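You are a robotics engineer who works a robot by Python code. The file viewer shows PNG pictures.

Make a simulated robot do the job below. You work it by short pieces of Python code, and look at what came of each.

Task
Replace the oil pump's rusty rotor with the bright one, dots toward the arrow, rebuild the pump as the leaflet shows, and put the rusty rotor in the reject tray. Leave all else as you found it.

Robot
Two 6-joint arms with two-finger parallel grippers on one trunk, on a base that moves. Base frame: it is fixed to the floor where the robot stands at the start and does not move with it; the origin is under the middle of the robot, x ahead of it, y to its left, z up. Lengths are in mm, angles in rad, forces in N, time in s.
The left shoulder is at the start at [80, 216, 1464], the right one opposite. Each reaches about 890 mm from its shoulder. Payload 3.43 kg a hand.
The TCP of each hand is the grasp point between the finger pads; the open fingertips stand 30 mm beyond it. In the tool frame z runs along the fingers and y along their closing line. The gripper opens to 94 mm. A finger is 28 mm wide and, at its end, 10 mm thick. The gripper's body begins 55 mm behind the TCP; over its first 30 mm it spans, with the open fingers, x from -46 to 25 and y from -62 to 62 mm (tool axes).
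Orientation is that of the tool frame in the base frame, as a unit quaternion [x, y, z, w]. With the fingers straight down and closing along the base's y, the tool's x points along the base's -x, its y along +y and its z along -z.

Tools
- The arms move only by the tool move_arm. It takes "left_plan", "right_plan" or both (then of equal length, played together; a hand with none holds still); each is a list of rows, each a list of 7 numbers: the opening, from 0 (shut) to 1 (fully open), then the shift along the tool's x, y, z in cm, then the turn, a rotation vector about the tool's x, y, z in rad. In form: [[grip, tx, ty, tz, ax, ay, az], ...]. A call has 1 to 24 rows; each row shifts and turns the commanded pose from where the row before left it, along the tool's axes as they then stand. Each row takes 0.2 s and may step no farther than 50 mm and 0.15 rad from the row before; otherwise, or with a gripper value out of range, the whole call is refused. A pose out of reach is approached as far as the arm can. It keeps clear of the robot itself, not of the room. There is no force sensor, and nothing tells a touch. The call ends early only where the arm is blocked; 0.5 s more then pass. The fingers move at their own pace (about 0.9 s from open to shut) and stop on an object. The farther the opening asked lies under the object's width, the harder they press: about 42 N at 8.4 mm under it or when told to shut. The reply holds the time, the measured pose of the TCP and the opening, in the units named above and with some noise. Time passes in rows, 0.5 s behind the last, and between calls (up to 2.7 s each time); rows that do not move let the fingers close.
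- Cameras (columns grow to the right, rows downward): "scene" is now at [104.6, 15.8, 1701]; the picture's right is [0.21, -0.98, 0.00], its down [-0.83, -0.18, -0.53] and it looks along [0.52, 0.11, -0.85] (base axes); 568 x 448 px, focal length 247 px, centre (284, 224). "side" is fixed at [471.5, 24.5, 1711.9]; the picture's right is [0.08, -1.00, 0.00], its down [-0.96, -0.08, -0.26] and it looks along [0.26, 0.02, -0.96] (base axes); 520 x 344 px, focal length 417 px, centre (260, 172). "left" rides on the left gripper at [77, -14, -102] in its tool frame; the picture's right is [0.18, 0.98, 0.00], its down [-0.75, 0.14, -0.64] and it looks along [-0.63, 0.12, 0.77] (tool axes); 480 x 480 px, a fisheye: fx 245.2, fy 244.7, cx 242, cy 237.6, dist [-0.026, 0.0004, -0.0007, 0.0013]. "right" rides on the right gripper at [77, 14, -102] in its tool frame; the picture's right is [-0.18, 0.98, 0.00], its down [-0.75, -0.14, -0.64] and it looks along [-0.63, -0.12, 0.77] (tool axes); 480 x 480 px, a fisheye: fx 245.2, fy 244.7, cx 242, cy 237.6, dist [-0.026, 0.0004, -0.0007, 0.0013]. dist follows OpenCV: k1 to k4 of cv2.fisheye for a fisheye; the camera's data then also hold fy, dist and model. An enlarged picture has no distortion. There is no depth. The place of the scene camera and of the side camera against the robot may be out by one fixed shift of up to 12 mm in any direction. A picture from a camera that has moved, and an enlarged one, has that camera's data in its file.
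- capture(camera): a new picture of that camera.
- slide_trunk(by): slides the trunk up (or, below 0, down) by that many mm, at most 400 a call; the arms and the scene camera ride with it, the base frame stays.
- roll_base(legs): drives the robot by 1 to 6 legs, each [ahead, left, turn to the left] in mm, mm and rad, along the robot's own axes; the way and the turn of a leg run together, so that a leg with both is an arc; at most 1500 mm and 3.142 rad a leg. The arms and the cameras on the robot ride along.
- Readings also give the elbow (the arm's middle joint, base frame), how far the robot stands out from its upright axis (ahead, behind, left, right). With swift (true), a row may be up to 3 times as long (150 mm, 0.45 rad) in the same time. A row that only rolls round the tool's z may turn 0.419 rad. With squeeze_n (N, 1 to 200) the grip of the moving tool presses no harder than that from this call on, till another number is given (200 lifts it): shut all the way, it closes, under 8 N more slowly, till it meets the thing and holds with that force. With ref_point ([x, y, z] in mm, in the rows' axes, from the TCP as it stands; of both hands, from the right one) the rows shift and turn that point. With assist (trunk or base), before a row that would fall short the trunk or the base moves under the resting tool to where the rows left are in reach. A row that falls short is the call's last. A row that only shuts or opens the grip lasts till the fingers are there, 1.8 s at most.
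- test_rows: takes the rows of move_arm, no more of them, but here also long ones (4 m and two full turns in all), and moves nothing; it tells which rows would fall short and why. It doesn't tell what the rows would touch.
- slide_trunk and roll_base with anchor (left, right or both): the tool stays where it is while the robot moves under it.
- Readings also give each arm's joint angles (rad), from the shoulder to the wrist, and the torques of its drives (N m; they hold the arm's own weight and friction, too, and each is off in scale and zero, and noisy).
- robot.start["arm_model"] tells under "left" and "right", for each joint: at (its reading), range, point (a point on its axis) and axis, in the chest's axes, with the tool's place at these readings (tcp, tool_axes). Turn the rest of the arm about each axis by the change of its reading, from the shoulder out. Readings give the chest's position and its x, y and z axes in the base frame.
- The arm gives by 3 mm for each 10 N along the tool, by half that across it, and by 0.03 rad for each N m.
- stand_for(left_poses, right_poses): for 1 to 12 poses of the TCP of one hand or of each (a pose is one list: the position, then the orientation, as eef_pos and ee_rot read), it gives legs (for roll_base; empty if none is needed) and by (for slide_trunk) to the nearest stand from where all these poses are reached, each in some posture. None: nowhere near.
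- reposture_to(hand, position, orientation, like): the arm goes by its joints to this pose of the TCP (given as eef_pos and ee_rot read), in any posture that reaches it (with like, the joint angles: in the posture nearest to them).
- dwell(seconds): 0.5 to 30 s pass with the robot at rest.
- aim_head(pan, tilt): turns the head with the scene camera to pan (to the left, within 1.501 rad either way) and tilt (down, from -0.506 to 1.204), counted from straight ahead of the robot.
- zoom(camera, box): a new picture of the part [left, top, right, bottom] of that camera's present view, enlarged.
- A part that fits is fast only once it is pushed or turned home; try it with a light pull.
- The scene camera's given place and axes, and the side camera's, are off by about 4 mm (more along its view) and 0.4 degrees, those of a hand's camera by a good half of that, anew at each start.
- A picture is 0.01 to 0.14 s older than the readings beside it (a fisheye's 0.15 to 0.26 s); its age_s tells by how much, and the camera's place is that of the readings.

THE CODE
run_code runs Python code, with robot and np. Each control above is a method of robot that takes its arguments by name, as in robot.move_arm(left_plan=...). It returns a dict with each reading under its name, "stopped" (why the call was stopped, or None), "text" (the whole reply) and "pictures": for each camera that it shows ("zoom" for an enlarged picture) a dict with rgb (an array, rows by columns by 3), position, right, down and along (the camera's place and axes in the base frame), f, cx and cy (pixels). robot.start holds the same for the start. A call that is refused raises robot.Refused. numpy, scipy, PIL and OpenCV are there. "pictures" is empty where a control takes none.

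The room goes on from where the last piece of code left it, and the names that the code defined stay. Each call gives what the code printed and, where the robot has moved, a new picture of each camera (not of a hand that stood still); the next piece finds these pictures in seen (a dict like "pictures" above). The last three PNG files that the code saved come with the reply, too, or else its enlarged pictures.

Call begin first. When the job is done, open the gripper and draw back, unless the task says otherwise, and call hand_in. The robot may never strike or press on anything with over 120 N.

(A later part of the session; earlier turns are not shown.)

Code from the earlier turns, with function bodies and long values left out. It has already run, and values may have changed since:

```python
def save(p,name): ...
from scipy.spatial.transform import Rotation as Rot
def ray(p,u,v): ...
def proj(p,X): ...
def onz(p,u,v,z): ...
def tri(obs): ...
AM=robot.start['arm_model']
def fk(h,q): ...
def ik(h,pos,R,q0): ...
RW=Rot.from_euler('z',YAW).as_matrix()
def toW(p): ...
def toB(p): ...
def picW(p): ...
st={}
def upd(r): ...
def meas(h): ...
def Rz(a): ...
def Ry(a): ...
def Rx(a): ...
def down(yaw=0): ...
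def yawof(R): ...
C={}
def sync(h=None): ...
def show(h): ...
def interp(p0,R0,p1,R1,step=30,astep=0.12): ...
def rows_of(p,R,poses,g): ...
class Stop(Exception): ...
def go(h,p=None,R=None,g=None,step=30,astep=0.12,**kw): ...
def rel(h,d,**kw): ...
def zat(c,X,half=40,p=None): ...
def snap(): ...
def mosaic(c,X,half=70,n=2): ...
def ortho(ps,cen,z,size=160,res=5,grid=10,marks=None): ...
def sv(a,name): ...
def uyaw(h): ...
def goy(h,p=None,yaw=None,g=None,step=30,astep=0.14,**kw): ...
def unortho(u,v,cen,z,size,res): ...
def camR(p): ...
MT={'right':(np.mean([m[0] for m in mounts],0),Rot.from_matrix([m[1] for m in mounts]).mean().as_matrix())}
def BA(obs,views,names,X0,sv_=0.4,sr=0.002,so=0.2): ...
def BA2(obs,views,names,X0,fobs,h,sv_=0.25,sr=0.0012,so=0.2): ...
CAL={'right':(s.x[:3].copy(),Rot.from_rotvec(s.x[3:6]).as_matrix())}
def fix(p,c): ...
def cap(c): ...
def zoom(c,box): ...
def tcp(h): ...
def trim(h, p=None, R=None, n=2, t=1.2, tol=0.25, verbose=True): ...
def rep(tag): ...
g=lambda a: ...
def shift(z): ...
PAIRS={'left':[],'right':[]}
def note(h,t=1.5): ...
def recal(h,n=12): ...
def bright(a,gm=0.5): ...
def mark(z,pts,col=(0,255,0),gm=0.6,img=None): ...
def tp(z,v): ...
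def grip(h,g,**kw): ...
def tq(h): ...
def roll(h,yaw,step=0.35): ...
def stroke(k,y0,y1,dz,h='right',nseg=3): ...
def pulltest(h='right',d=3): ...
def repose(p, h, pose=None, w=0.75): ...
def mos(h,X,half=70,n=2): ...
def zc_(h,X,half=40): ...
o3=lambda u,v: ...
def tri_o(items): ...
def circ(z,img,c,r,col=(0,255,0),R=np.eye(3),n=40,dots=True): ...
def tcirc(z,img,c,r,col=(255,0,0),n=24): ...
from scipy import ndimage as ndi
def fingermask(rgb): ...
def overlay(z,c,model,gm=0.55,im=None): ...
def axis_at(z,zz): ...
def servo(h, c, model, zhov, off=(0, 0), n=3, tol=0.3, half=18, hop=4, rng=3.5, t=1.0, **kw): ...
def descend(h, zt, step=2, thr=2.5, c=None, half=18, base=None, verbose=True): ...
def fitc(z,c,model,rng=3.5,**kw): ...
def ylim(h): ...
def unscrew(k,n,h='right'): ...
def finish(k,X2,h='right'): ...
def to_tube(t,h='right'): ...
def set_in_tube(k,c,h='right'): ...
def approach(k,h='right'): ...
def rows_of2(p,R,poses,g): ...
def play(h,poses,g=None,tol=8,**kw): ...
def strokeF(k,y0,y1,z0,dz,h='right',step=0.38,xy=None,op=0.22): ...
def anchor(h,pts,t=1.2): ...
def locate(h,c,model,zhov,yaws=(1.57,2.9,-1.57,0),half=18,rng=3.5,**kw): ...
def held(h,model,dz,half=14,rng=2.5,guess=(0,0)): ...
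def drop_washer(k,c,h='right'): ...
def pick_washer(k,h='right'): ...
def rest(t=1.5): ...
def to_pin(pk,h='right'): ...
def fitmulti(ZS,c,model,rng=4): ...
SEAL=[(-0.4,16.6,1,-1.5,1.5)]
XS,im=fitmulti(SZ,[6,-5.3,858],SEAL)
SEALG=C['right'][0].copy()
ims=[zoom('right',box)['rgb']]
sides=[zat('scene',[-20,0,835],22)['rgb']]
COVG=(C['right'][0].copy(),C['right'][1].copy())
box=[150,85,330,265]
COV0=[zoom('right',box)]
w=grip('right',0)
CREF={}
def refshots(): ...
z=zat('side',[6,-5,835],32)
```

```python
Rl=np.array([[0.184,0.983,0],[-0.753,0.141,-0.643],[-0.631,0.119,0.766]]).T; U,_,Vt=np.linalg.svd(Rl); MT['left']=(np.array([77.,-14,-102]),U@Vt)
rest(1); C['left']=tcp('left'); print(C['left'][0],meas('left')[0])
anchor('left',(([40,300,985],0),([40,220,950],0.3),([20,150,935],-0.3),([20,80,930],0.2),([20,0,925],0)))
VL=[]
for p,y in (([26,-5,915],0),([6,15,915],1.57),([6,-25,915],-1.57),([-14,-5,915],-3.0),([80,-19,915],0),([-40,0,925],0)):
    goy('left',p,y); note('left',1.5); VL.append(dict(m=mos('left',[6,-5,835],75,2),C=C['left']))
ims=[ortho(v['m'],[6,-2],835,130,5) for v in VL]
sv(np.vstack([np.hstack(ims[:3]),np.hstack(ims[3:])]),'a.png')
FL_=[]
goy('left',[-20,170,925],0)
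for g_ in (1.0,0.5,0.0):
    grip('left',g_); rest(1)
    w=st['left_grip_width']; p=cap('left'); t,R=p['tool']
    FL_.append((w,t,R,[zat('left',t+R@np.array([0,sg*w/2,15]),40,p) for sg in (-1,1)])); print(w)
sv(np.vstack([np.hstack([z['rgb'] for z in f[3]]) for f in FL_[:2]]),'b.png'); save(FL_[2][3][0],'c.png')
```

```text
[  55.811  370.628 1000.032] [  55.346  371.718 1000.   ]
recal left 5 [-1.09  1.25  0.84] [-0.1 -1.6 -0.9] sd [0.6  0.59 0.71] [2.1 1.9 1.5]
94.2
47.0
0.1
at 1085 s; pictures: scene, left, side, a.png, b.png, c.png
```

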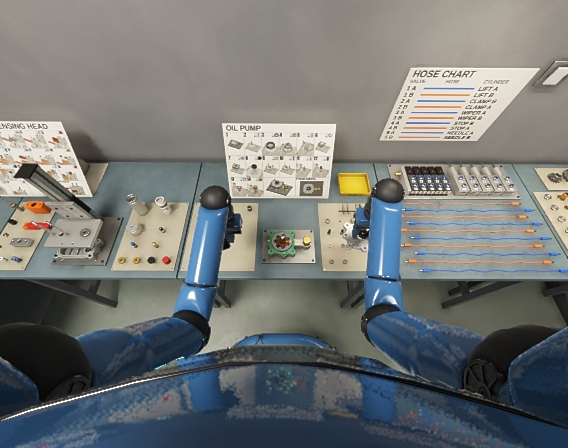

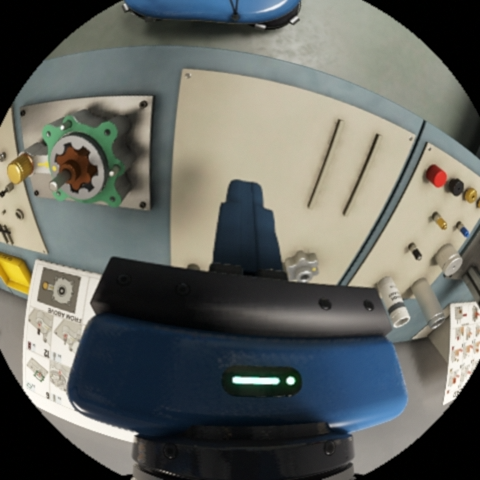

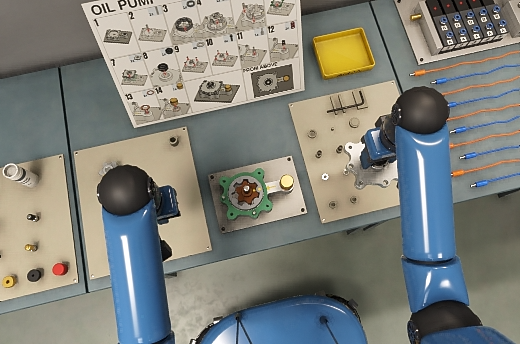

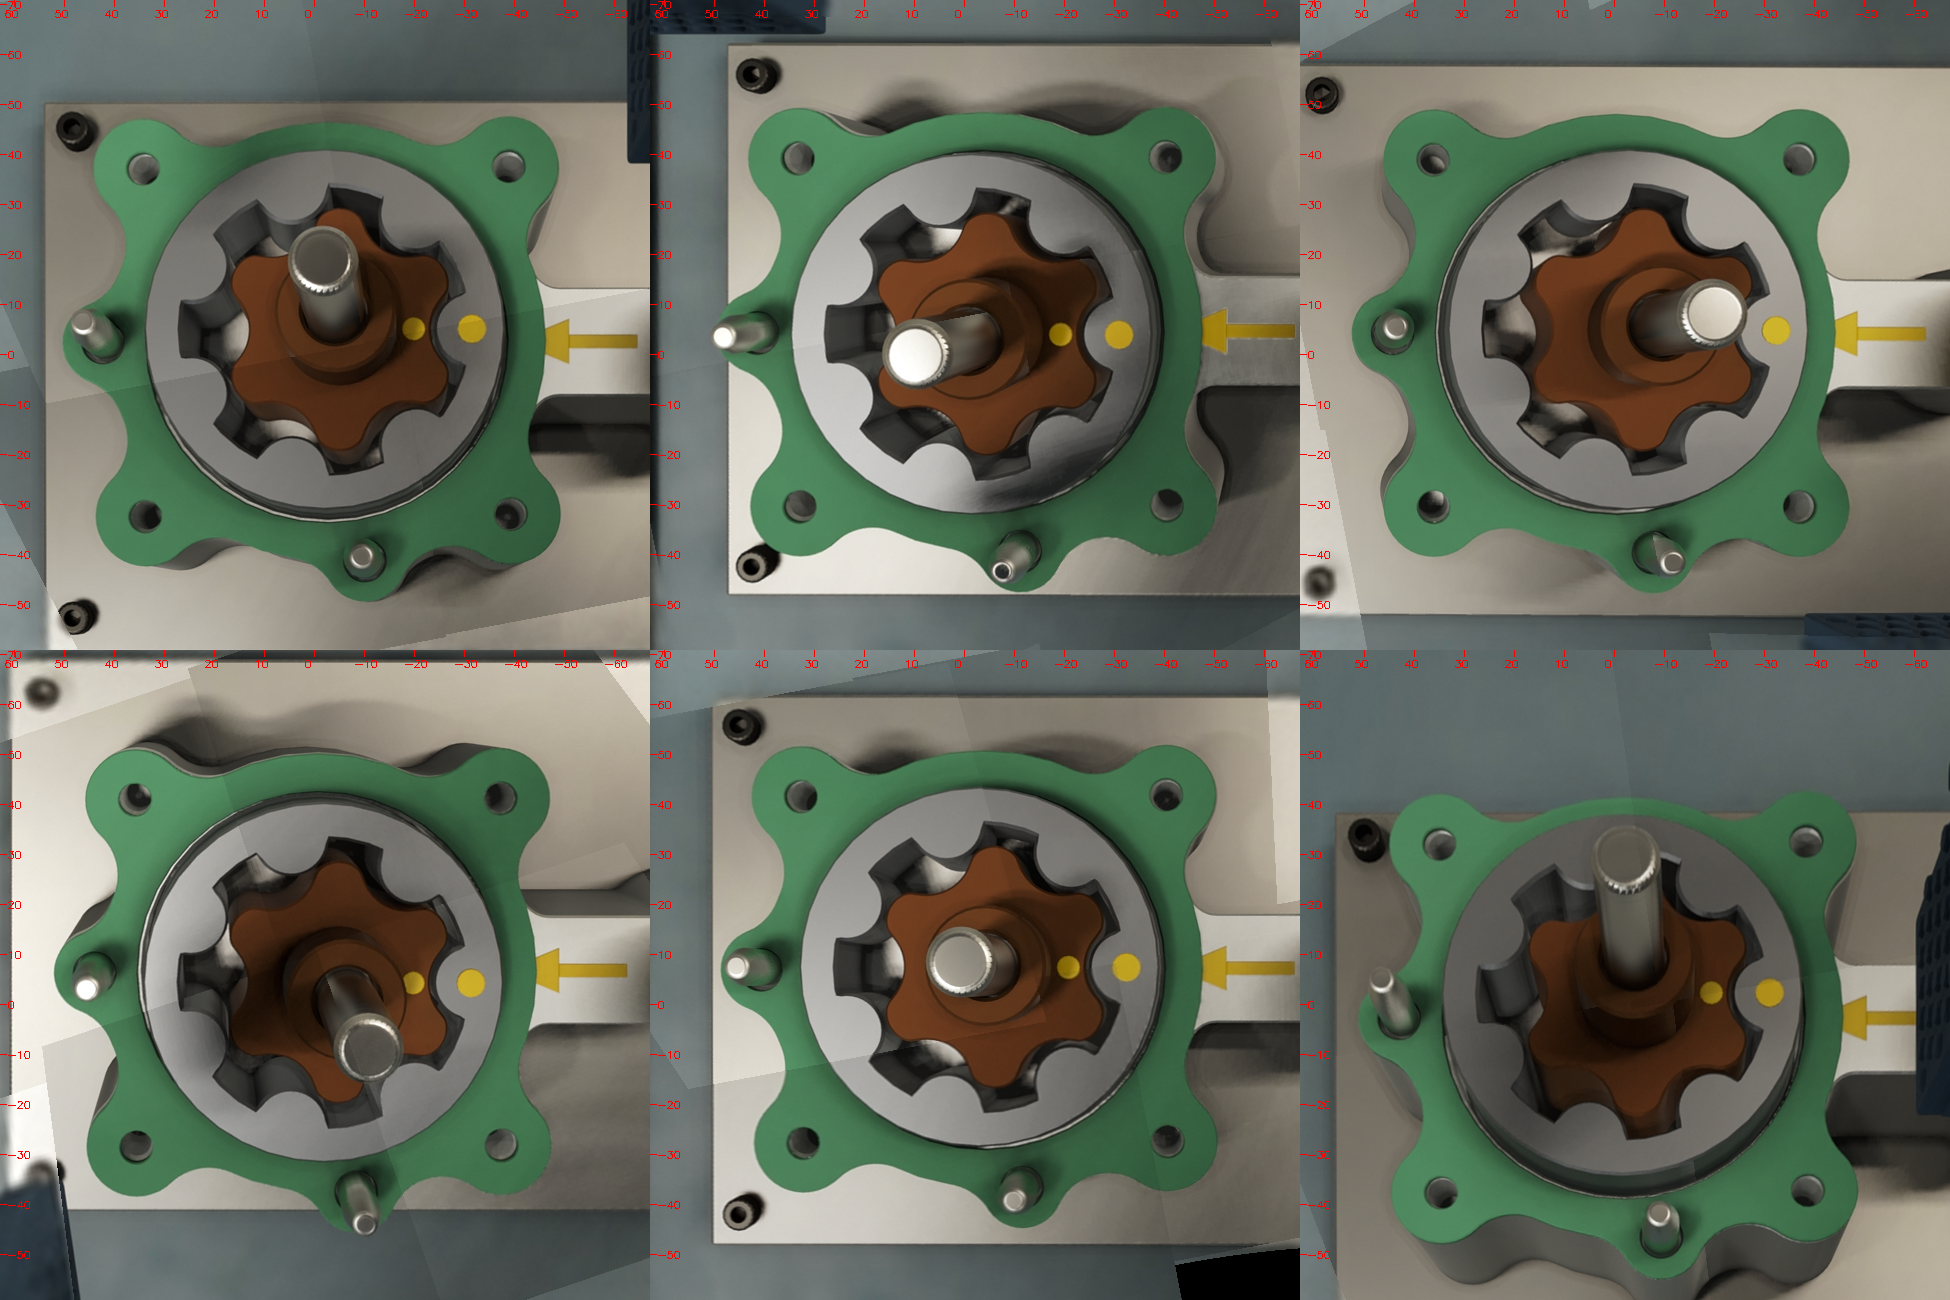

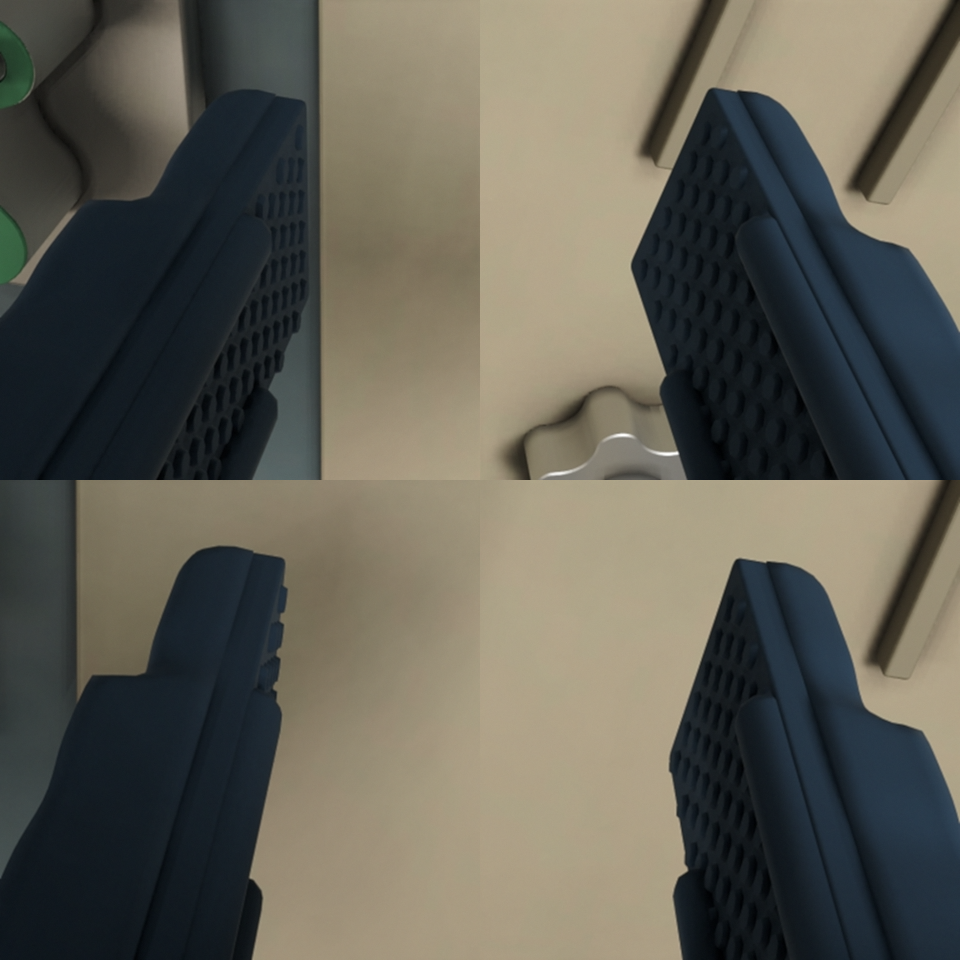

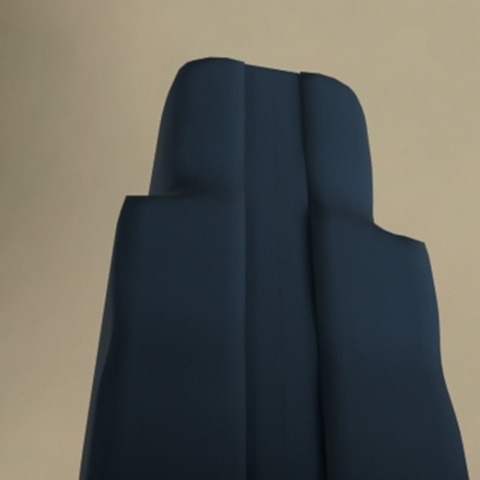

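```python
clL=[dict(sh=(322,257),dL=(85,323),dN=(362,556),dI=(413,328),dO=(471,329),FL=(143,169),FR=(509,166),NL=(145,516),NR=(511,513),pFL=(72,130),pNL=(75,619)),
dict(sh=(265,356),dL=(72,337),dN=(352,571),dI=(410,334),dO=(469,335),FL=(148,158),FR=(515,157),NL=(149,505),NR=(517,505),pFL=(101,74),pNL=(101,567)),
dict(sh=(416,312),dL=(95,327),dN=(373,562),dO=(476,330),FL=(133,159),FR=(499,159),NL=(133,506),NR=(499,506)),
dict(sh=(370,401),dL=(87,338),dN=(365,573),dI=(413,333),dO=(471,333),FL=(134,149),FR=(500,148),NL=(136,495),NR=(501,494)),
dict(sh=(310,311),dL=(86,317),dN=(365,550),dI=(418,317),dO=(476,317),FL=(150,146),FR=(517,145),NL=(152,492),NR=(518,491),pFL=(87,76),pNL=(88,564)),
dict(sh=(326,206),dL=(82,329),dN=(360,564),dI=(411,342),dO=(469,342),FL=(139,194),FR=(506,191),NL=(141,542),NR=(508,540),pFL=(64,186))]
obsL=[]
for i,c_ in enumerate(clL):
    p=VL[i]['m'][0]
    for k,(u,v) in c_.items():
        d=unortho(u,v,[6,-2],835,130,5)-p['position']; d=camR(p).T@d; obsL.append((i,k,d/np.linalg.norm(d)))
namesL=list(clL[0]); X0L=[unortho(*clL[4][k],[6,-2],835,130,5) for k in namesL]
foL=[(0,0,1,(305,101)),(0,0,-1,(308,298)),(0,1,1,(231,88)),(0,1,-1,(151,264)),(1,0,1,(285,79)),(1,1,1,(257,79)),(1,1,-1,(189,283))]
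fobsL=[]
for i,j,sx,(u,v) in foL:
    z=FL_[i][3][j]; o,d=ray(z,u,v); fobsL.append((FL_[i][0],(-1,1)[j],sx,camR(z).T@d))
z=FL_[2][3][0]; o,d=ray(z,272,68); fobsL.append((0,0,1,camR(z).T@d))
s,sig=BA2(obsL,[v['m'][0] for v in VL],namesL,X0L,fobsL,'left',sv_=0.45,sr=0.002)
print('mount',s.x[:3],s.x[3:6]*1000,s.x[6:8],sig[:8]); print(s.x[8:44].reshape(6,6)*[1,1,1,1e3,1e3,1e3])
PL=dict(zip(namesL,s.x[44:].reshape(-1,3)))
for k,e in zip(namesL,sig[44:].reshape(-1,3)): print(k,PL[k],e)
print(np.std(s.fun[:3*len(obsL)])*.2,s.fun[3*len(obsL):3*len(obsL)+24].reshape(-1,3)*.2)
CAL['left']=(s.x[:3].copy(),Rot.from_rotvec(s.x[3:6]).as_matrix())
```

```text
mount [-0.939 -0.82  -4.037] [0.273 1.453 2.841] [13.756  0.703] [0.296 0.333 0.671 0.002 0.002 0.001 0.103 0.181]
[[-0.162  0.041  0.157  1.624 -0.665 -2.568]
 [ 0.222  0.033 -0.573 -1.497 -0.697  1.084]
 [ 0.007  0.062 -0.068 -0.062  0.183  1.761]
 [-0.086 -0.454  0.072 -1.093  0.203  0.698]
 [ 0.045  0.36  -0.001  0.134 -0.089 -0.327]
 [-0.026 -0.041  0.414  0.379 -0.222 -0.416]]
sh [  4.7    -5.298 867.071] [0.255 0.244 0.612]
dL [  4.772  46.813 833.683] [0.29  0.396 0.793]
dN [-43.197  -9.969 833.428] [0.358 0.277 0.769]
dI [  4.678 -20.691 829.405] [0.277 0.272 0.813]
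dO [  4.56  -32.856 829.315] [0.278 0.294 0.807]
FL [ 42.308  38.222 821.063] [0.37  0.382 0.904]
FR [ 42.425 -41.659 821.185] [0.368 0.334 0.894]
NL [-33.34   38.086 820.718] [0.345 0.374 0.855]
NR [-33.226 -41.905 820.764] [0.34  0.332 0.851]
pFL [ 65.75   64.029 793.358] [0.558 0.586 1.234]
pNL [-56.01   63.899 793.625] [0.507 0.681 1.445]
0.07406681262059471 [[-0.062 -0.074 -0.035]
 [-0.042 -0.061 -0.034]
 [ 0.087  0.031  0.031]
 [-0.27   0.079 -0.225]
 [ 0.011  0.067  0.012]
 [ 0.078 -0.107  0.07 ]
 [ 0.317 -0.068  0.238]
 [-0.109  0.004 -0.063]]
at 1085 s; pictures: none, as the robot has not moved
```

```python
for v in VL: v['m']=[fix(p,'left') for p in v['m']]
grip('left',0.45); BZ=[]
for p,y in (([128,283,890],0),([128,283,890],2.0),([128,283,890],-2.0),([185,269,890],0)):
    goy('left',p,y); note('left',1.5); BZ.append(repose(zat('left',[128,283,805],45),'left',w=1))
sv(np.vstack([np.hstack([ortho(z,[128,283],802,70,7,grid=5) for z in BZ[:2]]),np.hstack([ortho(z,[128,283],802,70,7,grid=5) for z in BZ[2:]])]),'a.png')
sv(np.hstack([bright(ortho(VL[i]['m'],[4.7,-5.3],839,60,8,grid=5),0.6) for i in (0,3,4)]),'b.png')
```

```text
STOPPED None 2.7369333140129593 0.0669630879758552
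left pos [182.27 268.94 890.2 ] yaw -0.066 z [-0.001  0.006 -1.   ] err [-2.73 -0.08  0.16] [ 0.007  0.001 -0.067] w 42.2 q [0.093, 1.03, 0.0, 0.089, -0.005, -1.121, -0.154] stop None
Traceback (most recent call last):
  File "code58", line 5, in <module>
    goy('left',p,y); note('left',1.5); BZ.append(repose(zat('left',[128,283,805],45),'left',w=1))
    ~~~^^^^^^^^^^^^
  File "code13", line 23, in goy
    return play(h,[(p0+(p-p0)*i/n,Rot.from_rotvec(tilt*(1-i/n)).as_matrix()@down(y0+(yaw-y0)*i/n)) for i in range(1,n+1)],g,**kw)
  File "code40", line 19, in play
    print('STOPPED',r['stopped'],e,er); show(h); C[h]=tcp(h) if h in MT else meas(h); PAIRS[h]=[]; raise Stop(r['stopped'])
                                                                                                   ^^^^^^^^^^^^^^^^^^^^^^^^
Stop: None
at 1107 s; pictures: scene, left, side, 1598_zoom.png, 1603_zoom.png, 1609_zoom.png
```

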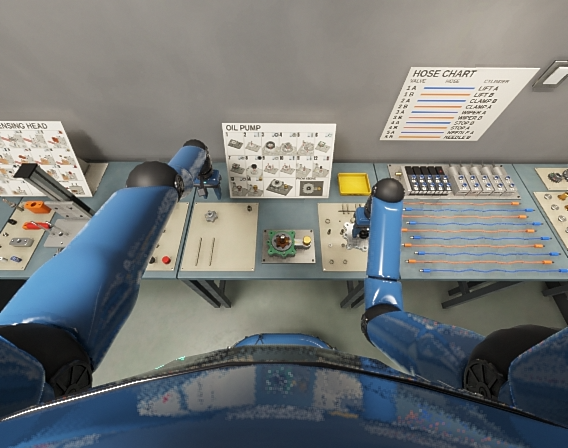

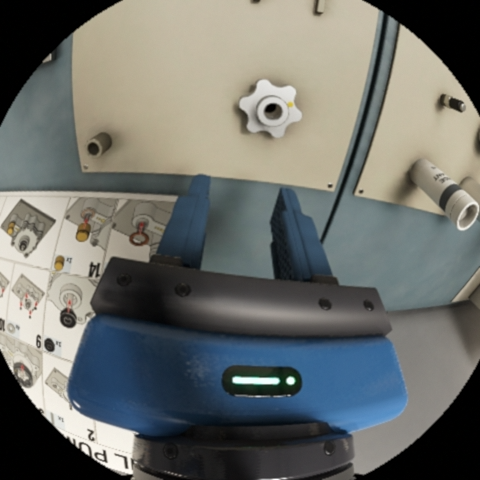

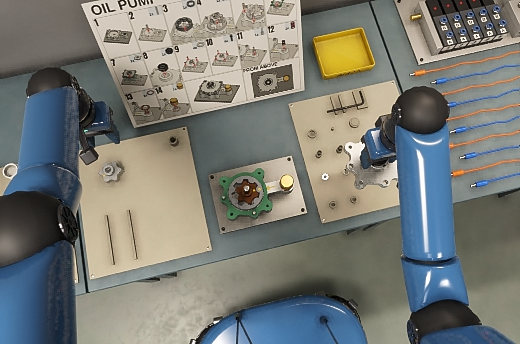

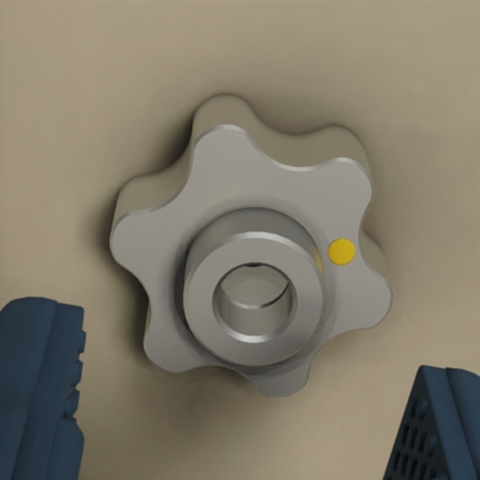

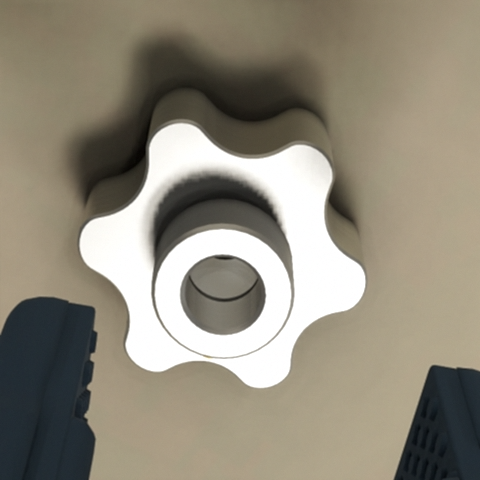

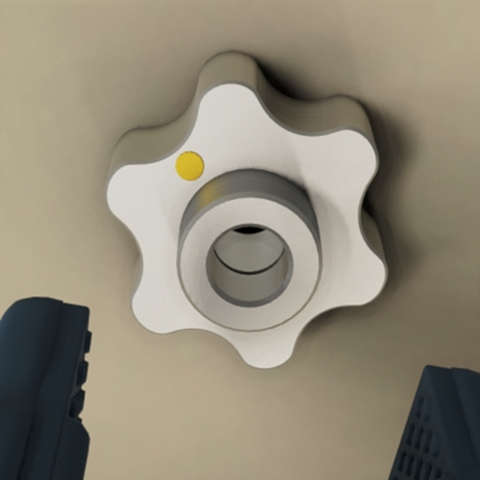

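```python
rest(1); C['left']=tcp('left')
anchor('left',(([120,270,900],0),([80,230,910],0.3),([40,160,915],-0.3),([20,80,920],0.2),([10,30,920],-0.2),([4.7,-5.3,915],0)))
HUB=[(-0.4,11,0,-1.6,1.6),(0,7.0,0),(0,10.4,0,1.6,4.7)]
XBR,im=fitmulti(BZ,[128,283,811],HUB,5)
def dotpos(z,zz,near,rad=4):
    a=z['rgb'].astype(float); m=(a[...,0]>a[...,2]*2.2)&(a[...,1]>a[...,2]*1.9)&(a[...,1]>a[...,0]*0.68)&(a[...,0]>70)
    lab,n=ndi.label(ndi.binary_opening(m,iterations=2)); out=[]
    for i in range(1,n+1):
        v,u=ndi.center_of_mass(lab==i); X=onz(z,u,v,zz); out.append((np.linalg.norm(X[:2]-near[:2]),X,int((lab==i).sum())))
    out=[o for o in out if o[0]<rad]
    return max(out,key=lambda o:o[2])[1] if out else None
ds=[(z['position'],dotpos(z,802,XBR,22)) for z in (BZ[0],BZ[2])]; print(ds); DB,e=tri_o(ds); print('dot',DB,e,DB-XBR,np.arctan2(*(DB-XBR)[[1,0]]))
sv(im,'a.png')
sv(np.hstack([bright(ortho(VL[i]['m'],[4.7,-5.3],839,60,8,grid=5),0.6) for i in (0,3,4)]),'b.png')
```

```text
STOPPED None 60.943107780828136 0.0665200176584818
left pos [180.27 268.96 891.4 ] yaw -0.066 z [-0.003  0.007 -1.   ] err [60.32 -1.07 -8.64] [ 0.007  0.003 -0.066] w 42.2 q [0.094, 1.045, 0.0, 0.054, -0.005, -1.101, -0.155] stop None
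Traceback (most recent call last):
  File "code59", line 3, in <module>
    anchor('left',(([120,270,900],0),([80,230,910],0.3),([40,160,915],-0.3),([20,80,920],0.2),([10,30,920],-0.2),([4.7,-5.3,915],0)))
    ~~~~~~^^^^^^^^^^^^^^^^^^^^^^^^^^^^^^^^^^^^^^^^^^^^^^^^^^^^^^^^^^^^^^^^^^^^^^^^^^^^^^^^^^^^^^^^^^^^^^^^^^^^^^^^^^^^^^^^^^^^^^^^^^^
  File "code41", line 5, in anchor
    for p,y in pts: goy(h,p,y); note(h,t)
                    ~~~^^^^^^^
  File "code13", line 23, in goy
    return play(h,[(p0+(p-p0)*i/n,Rot.from_rotvec(tilt*(1-i/n)).as_matrix()@down(y0+(yaw-y0)*i/n)) for i in range(1,n+1)],g,**kw)
  File "code40", line 19, in play
    print('STOPPED',r['stopped'],e,er); show(h); C[h]=tcp(h) if h in MT else meas(h); PAIRS[h]=[]; raise Stop(r['stopped'])
                                                                                                   ^^^^^^^^^^^^^^^^^^^^^^^^
Stop: None
at 1108 s; pictures: scene, side
```

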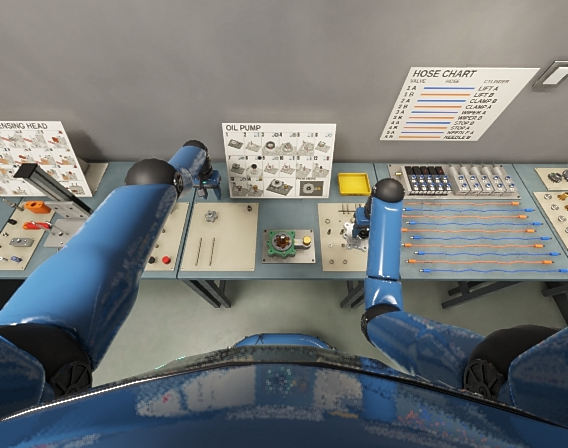

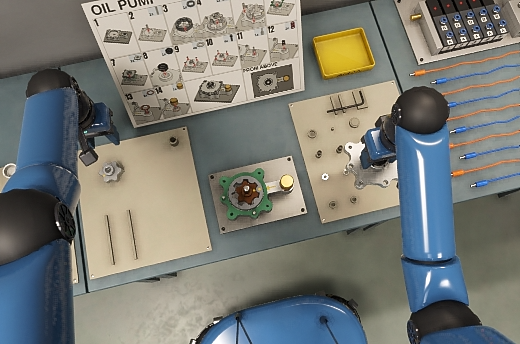

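```python
print(st['text'][-700:])
def chestT(): return np.array(st['chest position']),np.array(st['chest axes']).T
def ikW(h,p,R,q0=None):
    cp,cR=chestT(); return ik(h,cR.T@(toB(p)-cp),cR.T@RW@R,q0 if q0 is not None else AM[h]['at'])
def fkW(h,q):
    cp,cR=chestT(); p,R=fk(h,q); return toW(cp+cR@p),RW.T@cR@R
q0=np.array(st['left_joint angles']); q1,e=ikW('left',[110,270,930],down(0)); print(q1,e)
for a in np.linspace(0,1,8): print(fkW('left',q0+a*(q1-q0))[0].round(0))
```

```text
t 3 at its end (1 is at the shoulder); short by 19.0 mm and 0.017 rad)
right_eef_pos: [739.2, -188.1, 944.1]
right_ee_rot: [-0.155, 0.988, 0.002, -0.001]
right_grip_width: 43.4
right_joint angles: [0.131, 0.175, 0.0, 1.754, 0.003, -1.93, -0.129]
right_joint torques: [-0.02, 18.21, 0.57, 6.25, -0.01, 0.05, -0.07]
right_elbow: [434.6, -241.6, 1076.6]
left joints allow a turn about the tool's z of: [2.793, -3.142]
trunk travel left (down, up): [-756.0, 84.0]
robot x, y, heading: [190.5, -84.1, 0.309]
stands out: [723.0, 377.0, 382.0, 375.0]
chest position: [194.6, -80.2, 1424.3]
chest axes: [[0.9522, 0.3054, -0.0006], [-0.3054, 0.9522, 0.0002], [0.0006, 0.0, 1.0]]
head pan, tilt: [0.002, 1.052]
[ 0.108  0.506  0.     1.212  0.    -1.717 -0.105] 2.7992937351227332e-15
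[180. 270. 892.]
[183. 271. 891.]
[180. 272. 892.]
[174. 273. 896.]
[164. 273. 901.]
[150. 272. 909.]
[132. 271. 919.]
[110. 270. 930.]
at 1108 s; pictures: none, as the robot has not moved
```

```python
def repost(h,p,R,like=None):
    r=upd(robot.reposture_to(hand=h,position=toB(p).tolist(),orientation=Rot.from_matrix(RW@R).as_quat().tolist(),**({'like':[float(x) for x in like]} if like is not None else {})))
    C[h]=(np.array(p,float),R.copy()); PAIRS[h]=[]; rest(1); show(h)
repost('left',[110,270,930],down(0),q1)
anchor('left',(([100,250,920],0),([80,230,910],0.3),([40,160,915],-0.3),([20,80,920],0.2),([10,30,920],-0.2),([4.7,-5.3,915],0)))
HUB=[(-0.4,11,0,-1.6,1.6),(0,7.0,0),(0,10.4,0,1.6,4.7)]
XBR,im=fitmulti(BZ,[128,283,811],HUB,5)
def dotpos(z,zz,near,rad=4):
    a=z['rgb'].astype(float); m=(a[...,0]>a[...,2]*2.2)&(a[...,1]>a[...,2]*1.9)&(a[...,1]>a[...,0]*0.68)&(a[...,0]>70)
    lab,n=ndi.label(ndi.binary_opening(m,iterations=2)); out=[]
    for i in range(1,n+1):
        v,u=ndi.center_of_mass(lab==i); X=onz(z,u,v,zz); out.append((np.linalg.norm(X[:2]-near[:2]),X,int((lab==i).sum())))
    out=[o for o in out if o[0]<rad]
    return max(out,key=lambda o:o[2])[1] if out else None
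ds=[(z['position'],dotpos(z,802,XBR,22)) for z in (BZ[0],BZ[2])]; print(ds); DB,e=tri_o(ds); print('dot',DB,e,DB-XBR,np.arctan2(*(DB-XBR)[[1,0]]))
sv(im,'a.png')
sv(np.hstack([bright(ortho(VL[i]['m'],[4.7,-5.3],839,60,8,grid=5),0.6) for i in (0,3,4)]),'b.png')
```

```text
left pos [108.76 270.14 929.2 ] yaw 0.000 z [ 0.002 -0.    -1.   ] err [-1.24  0.14 -0.8 ] [-0.    -0.002  0.   ] w 42.2 q [0.11, 0.503, 0.0, 1.222, 0.002, -1.721, -0.108] stop None
recal left 6 [-0.68  0.38  0.46] [-0.2 -0.3 -1.2] sd [0.55 0.4  0.31] [2.4 1.4 2. ]
   [126.3  285.23 811.  ] 0.37
   [132.03 282.59 811.  ] 0.51
   [130.08 283.61 811.  ] 0.39
  -> [129.67 284.   807.03] [2.27, 1.39, 1.93]
[(array([ 48.013, 267.543, 994.557]), array([124.32 , 301.225, 802.   ])), (array([147.159, 362.26 , 994.553]), array([123.645, 299.688, 802.   ]))]
dot [123.698 300.63  804.163] [0.32, 0.32] [-5.969 16.63  -2.865] 1.9154070110273187
at 1126 s; pictures: scene, left, side, a.png, b.png
```

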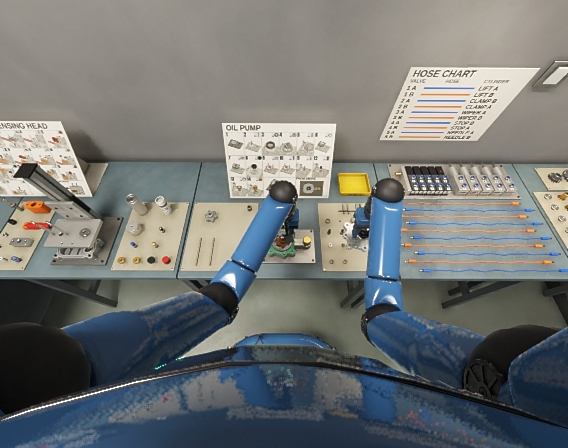

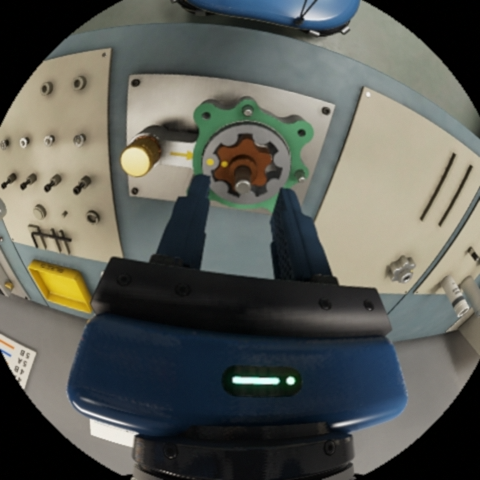

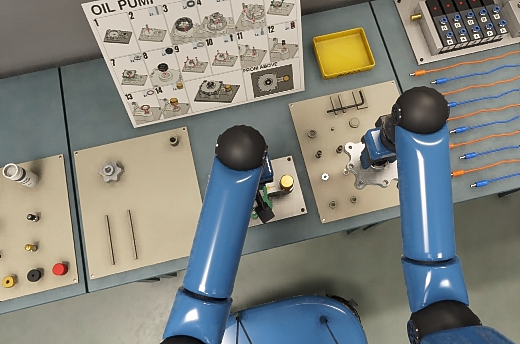

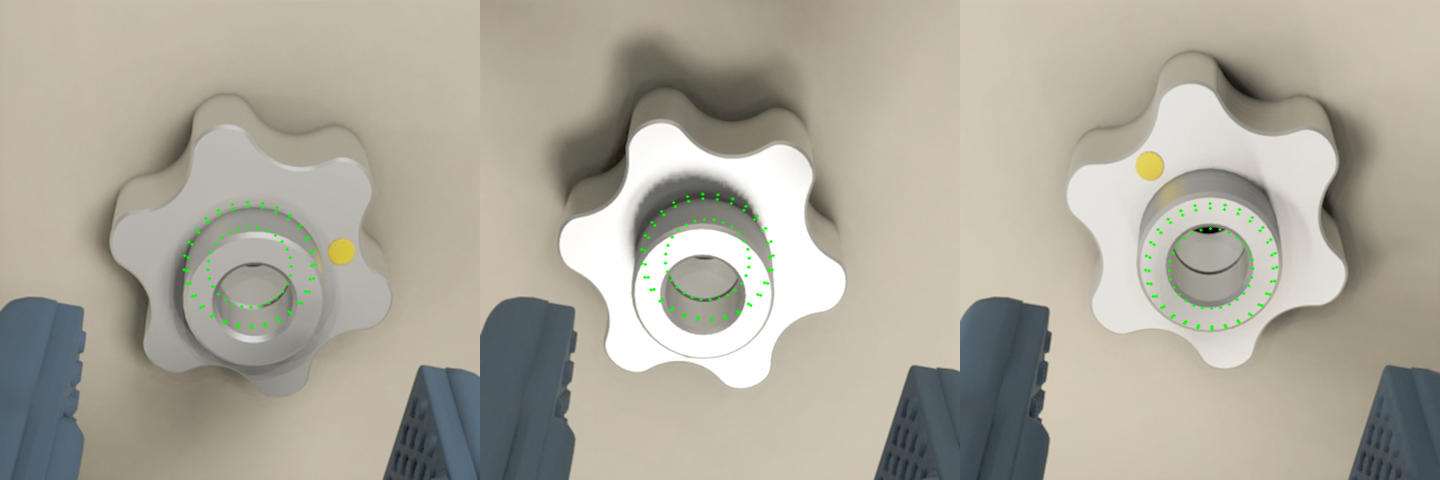

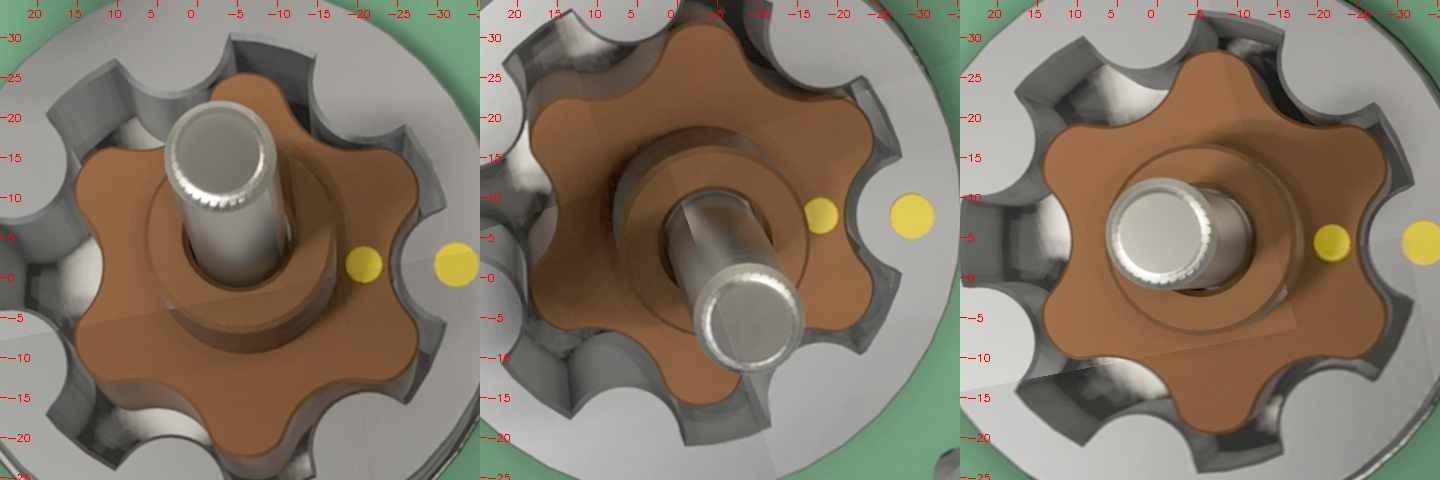

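```python
HUB=[(-0.4,11.8,0,-1.6,1.6),(0,7.2,0),(0,11.2,0,1.6,4.7)]
XBR,im=fitmulti(BZ,[129,285,814],HUB,4); print(np.arctan2(*(DB-XBR)[[1,0]]),np.linalg.norm((DB-XBR)[:2]))
SHAFT=[(0,4.7,0),(-1.2,6,0,-1.5,1.5)]
grip('left',0.38)
XH,im2=locate('left',[4.7,-5.3,867],SHAFT,902,yaws=(-2.6,-0.5,np.pi/2),half=20)
z,c,e=servo('left',XH,SHAFT,880,half=20,tol=0.3)
sv(np.hstack([im[:,:960],im2[:,960:],overlay(z,c,SHAFT)]),'a.png')
```

```text
[130.91 286.91 814.  ] 0.61
   [129.83 286.67 814.  ] 0.81
   [130.13 285.71 814.  ] 0.76
  -> [130.22 286.41 815.4 ] [0.35, 0.27, 0.11]
2.0010991796265394 15.645292571215373
  view -2.6 [  5.76  -4.36 867.  ] 0.82
  view -0.5 [  4.53  -4.45 867.  ] 0.74
  view 1.57 [  5.07  -4.99 867.  ] 0.84
  located [  5.13  -4.62 866.07] [0.25, 0.07, 0.21]
  servo [0.47 1.02] 0.84 [  4.05  -4.94 879.96]
  servo [ 0.86 -0.75] 0.86 [  4.55  -3.94 879.96]
  servo [-0.74  0.28] 0.85 [  5.45  -4.64 879.96]
  servo [ 0.47 -0.51] 0.85 [  4.75  -4.34 879.96]
at 1150 s; pictures: scene, left, side, a.png
```

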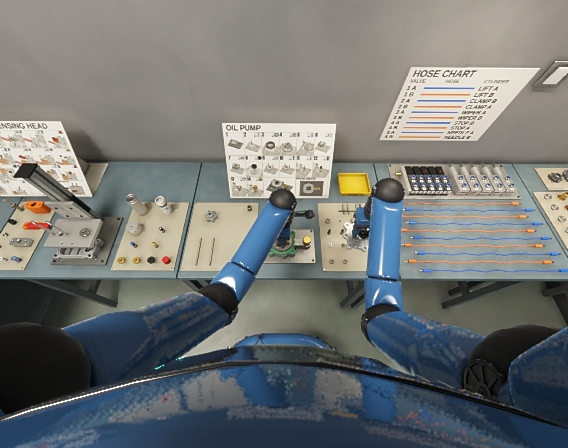

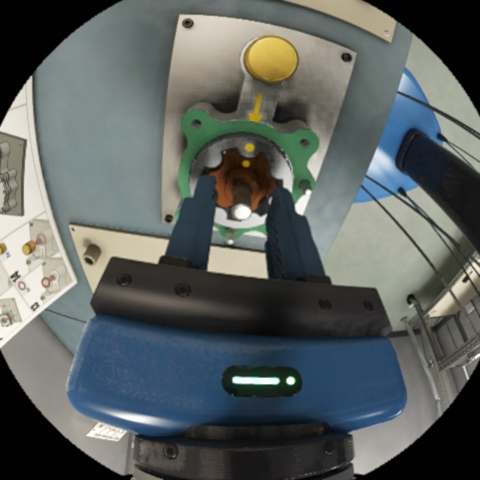

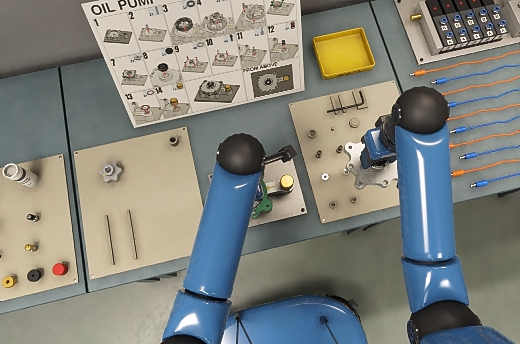

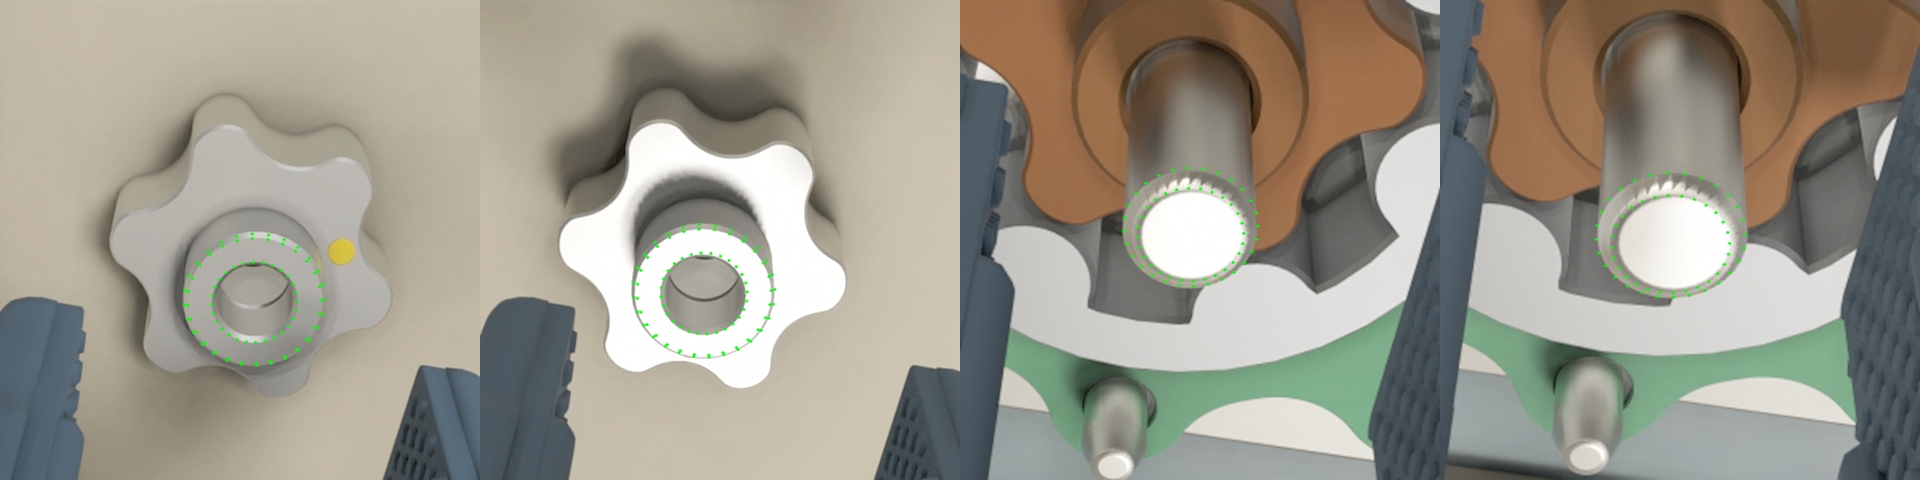

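```python
go('left',[5.05,-4.6,874],step=3)
hit,_=descend('left',860.5,3,thr=2.5); rest(1); ROTG=C['left'][0].copy()
rb=[180,110,310,240]; RREF={'open':zoom('left',rb)}
w=grip('left',0); rest(0.8); print(w,tq('left')); RREF[0]=zoom('left',rb)
for d in (3,3,4,5,5):
    rel('left',[0,0,d],step=1.5); dz=round(C['left'][0][2]-ROTG[2]); print(dz,tq('left'),(meas('left')[0]-C['left'][0]).round(1),st['left_grip_width']); RREF[dz]=zoom('left',rb)
sv(bright(np.hstack([RREF[k]['rgb'] for k in (0,6,20)]),0.8),'a.png'); save(zat('scene',[0,-5,835],22),'b.png')
```

```text
descend [(871.0, 0.0, 0.4), (868.0, -0.9, 0.4), (865.0, -0.2, -0.4), (862.0, -1.2, -0.3), (860.5, -0.7, -0.2)] 
23.5 [ 3.11 15.36  1.29  6.89  0.03 -0.06 -0.13]
3 [ 3.06 16.54  1.14  7.74 -0.07 -0.09 -0.07] [-0.9  0.2 -1.3] 23.5
6 [ 3.04 16.75  1.29  7.81 -0.04 -0.09 -0.14] [ 2.4 -0.1  0.8] 23.5
10 [ 2.69 16.28  1.36  7.5  -0.05  0.02 -0.04] [-0.4 -1.2 -1.1] 23.5
15 [ 3.24 17.06  1.34  7.32 -0.06 -0.1  -0.11] [ 0.5  0.3 -0.9] 23.5
20 [ 3.02 16.94  1.09  7.82 -0.07 -0.13 -0.13] [-0.2 -0.6 -1.1] 23.5
at 1161 s; pictures: scene, left, side, a.png, b.png
```

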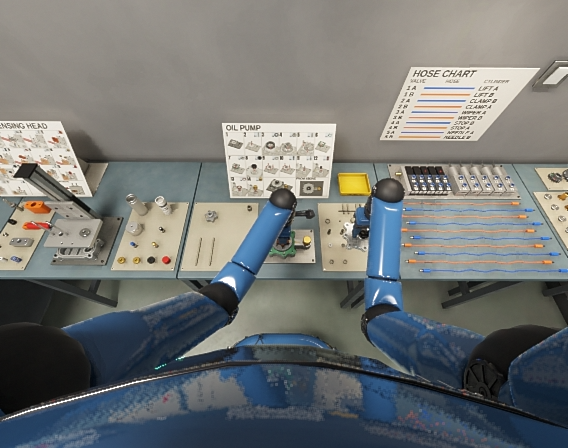

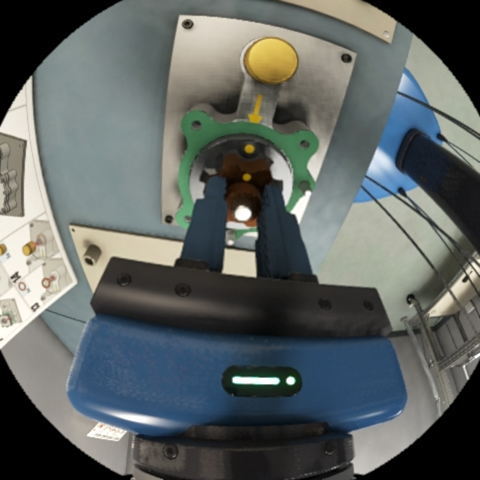

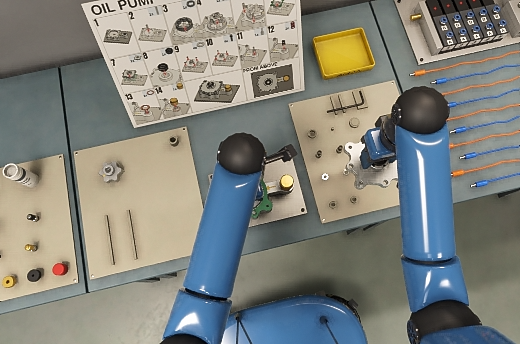

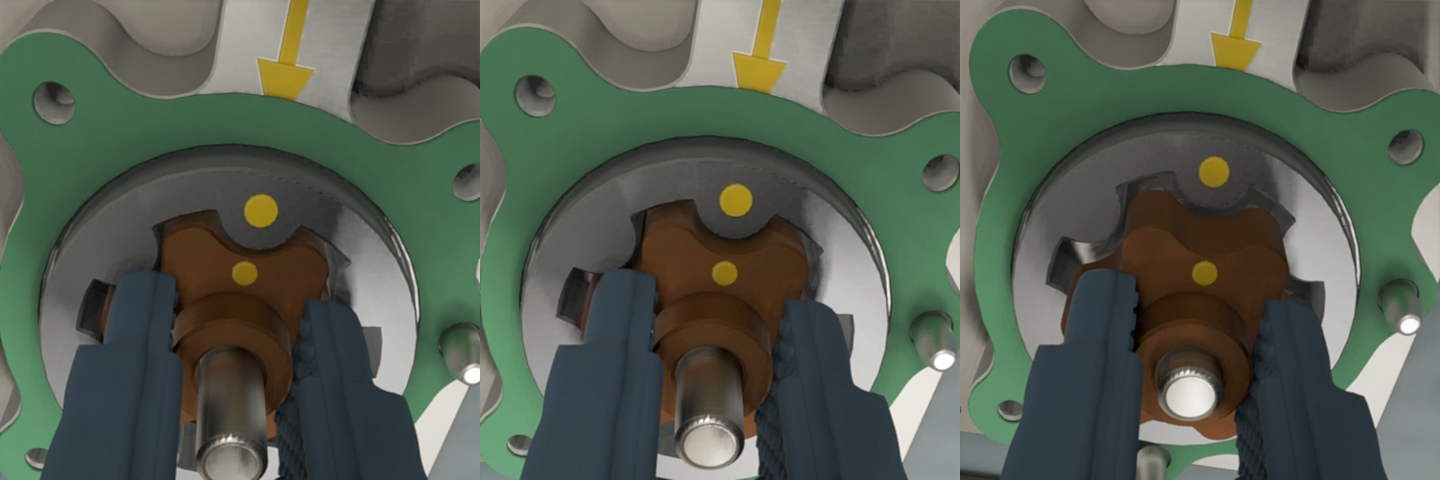

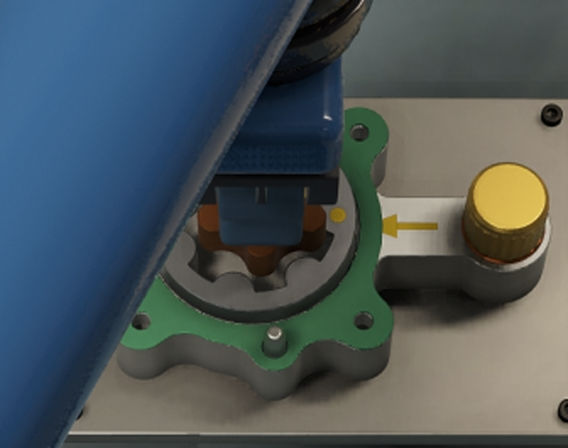

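```python
for dz in (30,40,50,58,66):
    go('left',ROTG+[0,0,dz],step=3); rest(1.2); RREF[dz]=zoom('left',rb); print(dz,tq('left'))
go('left',ROTG+[0,0,80],step=5)
goy('left',[-30,160,940],0,step=20); goy('left',[-30,160,848],0,step=15)
hit,_=descend('left',832,2,thr=2.2); print(hit,C['left'][0])
sv(bright(np.hstack([RREF[k]['rgb'] for k in (50,58,66)]+[zoom('left',rb)['rgb']]),0.8),'a.png')
```

```text
30 [ 3.09 16.56  1.02  7.76 -0.05  0.   -0.12]
40 [ 2.92 16.58  1.23  7.67 -0.05 -0.02 -0.08]
50 [ 2.94 16.43  1.2   7.67 -0.07 -0.01 -0.12]
58 [ 2.96 16.74  1.28  7.63 -0.07 -0.01 -0.1 ]
66 [ 2.83 16.55  1.16  7.51 -0.07  0.   -0.1 ]
  descend [(846.0, 0.0, -1.3), (844.0, 0.2, -0.9), (842.0, 0.5, -1.5), (840.0, 0.4, -0.2), (838.0, 0.6, -0.8), (836.0, -0.2, 1.3), (834.0, -0.9, 1.1), (832.0, -5.5, 3.0)] HIT
True [-29.974 160.026 832.01 ]
at 1184 s; pictures: scene, left, side, a.png
```

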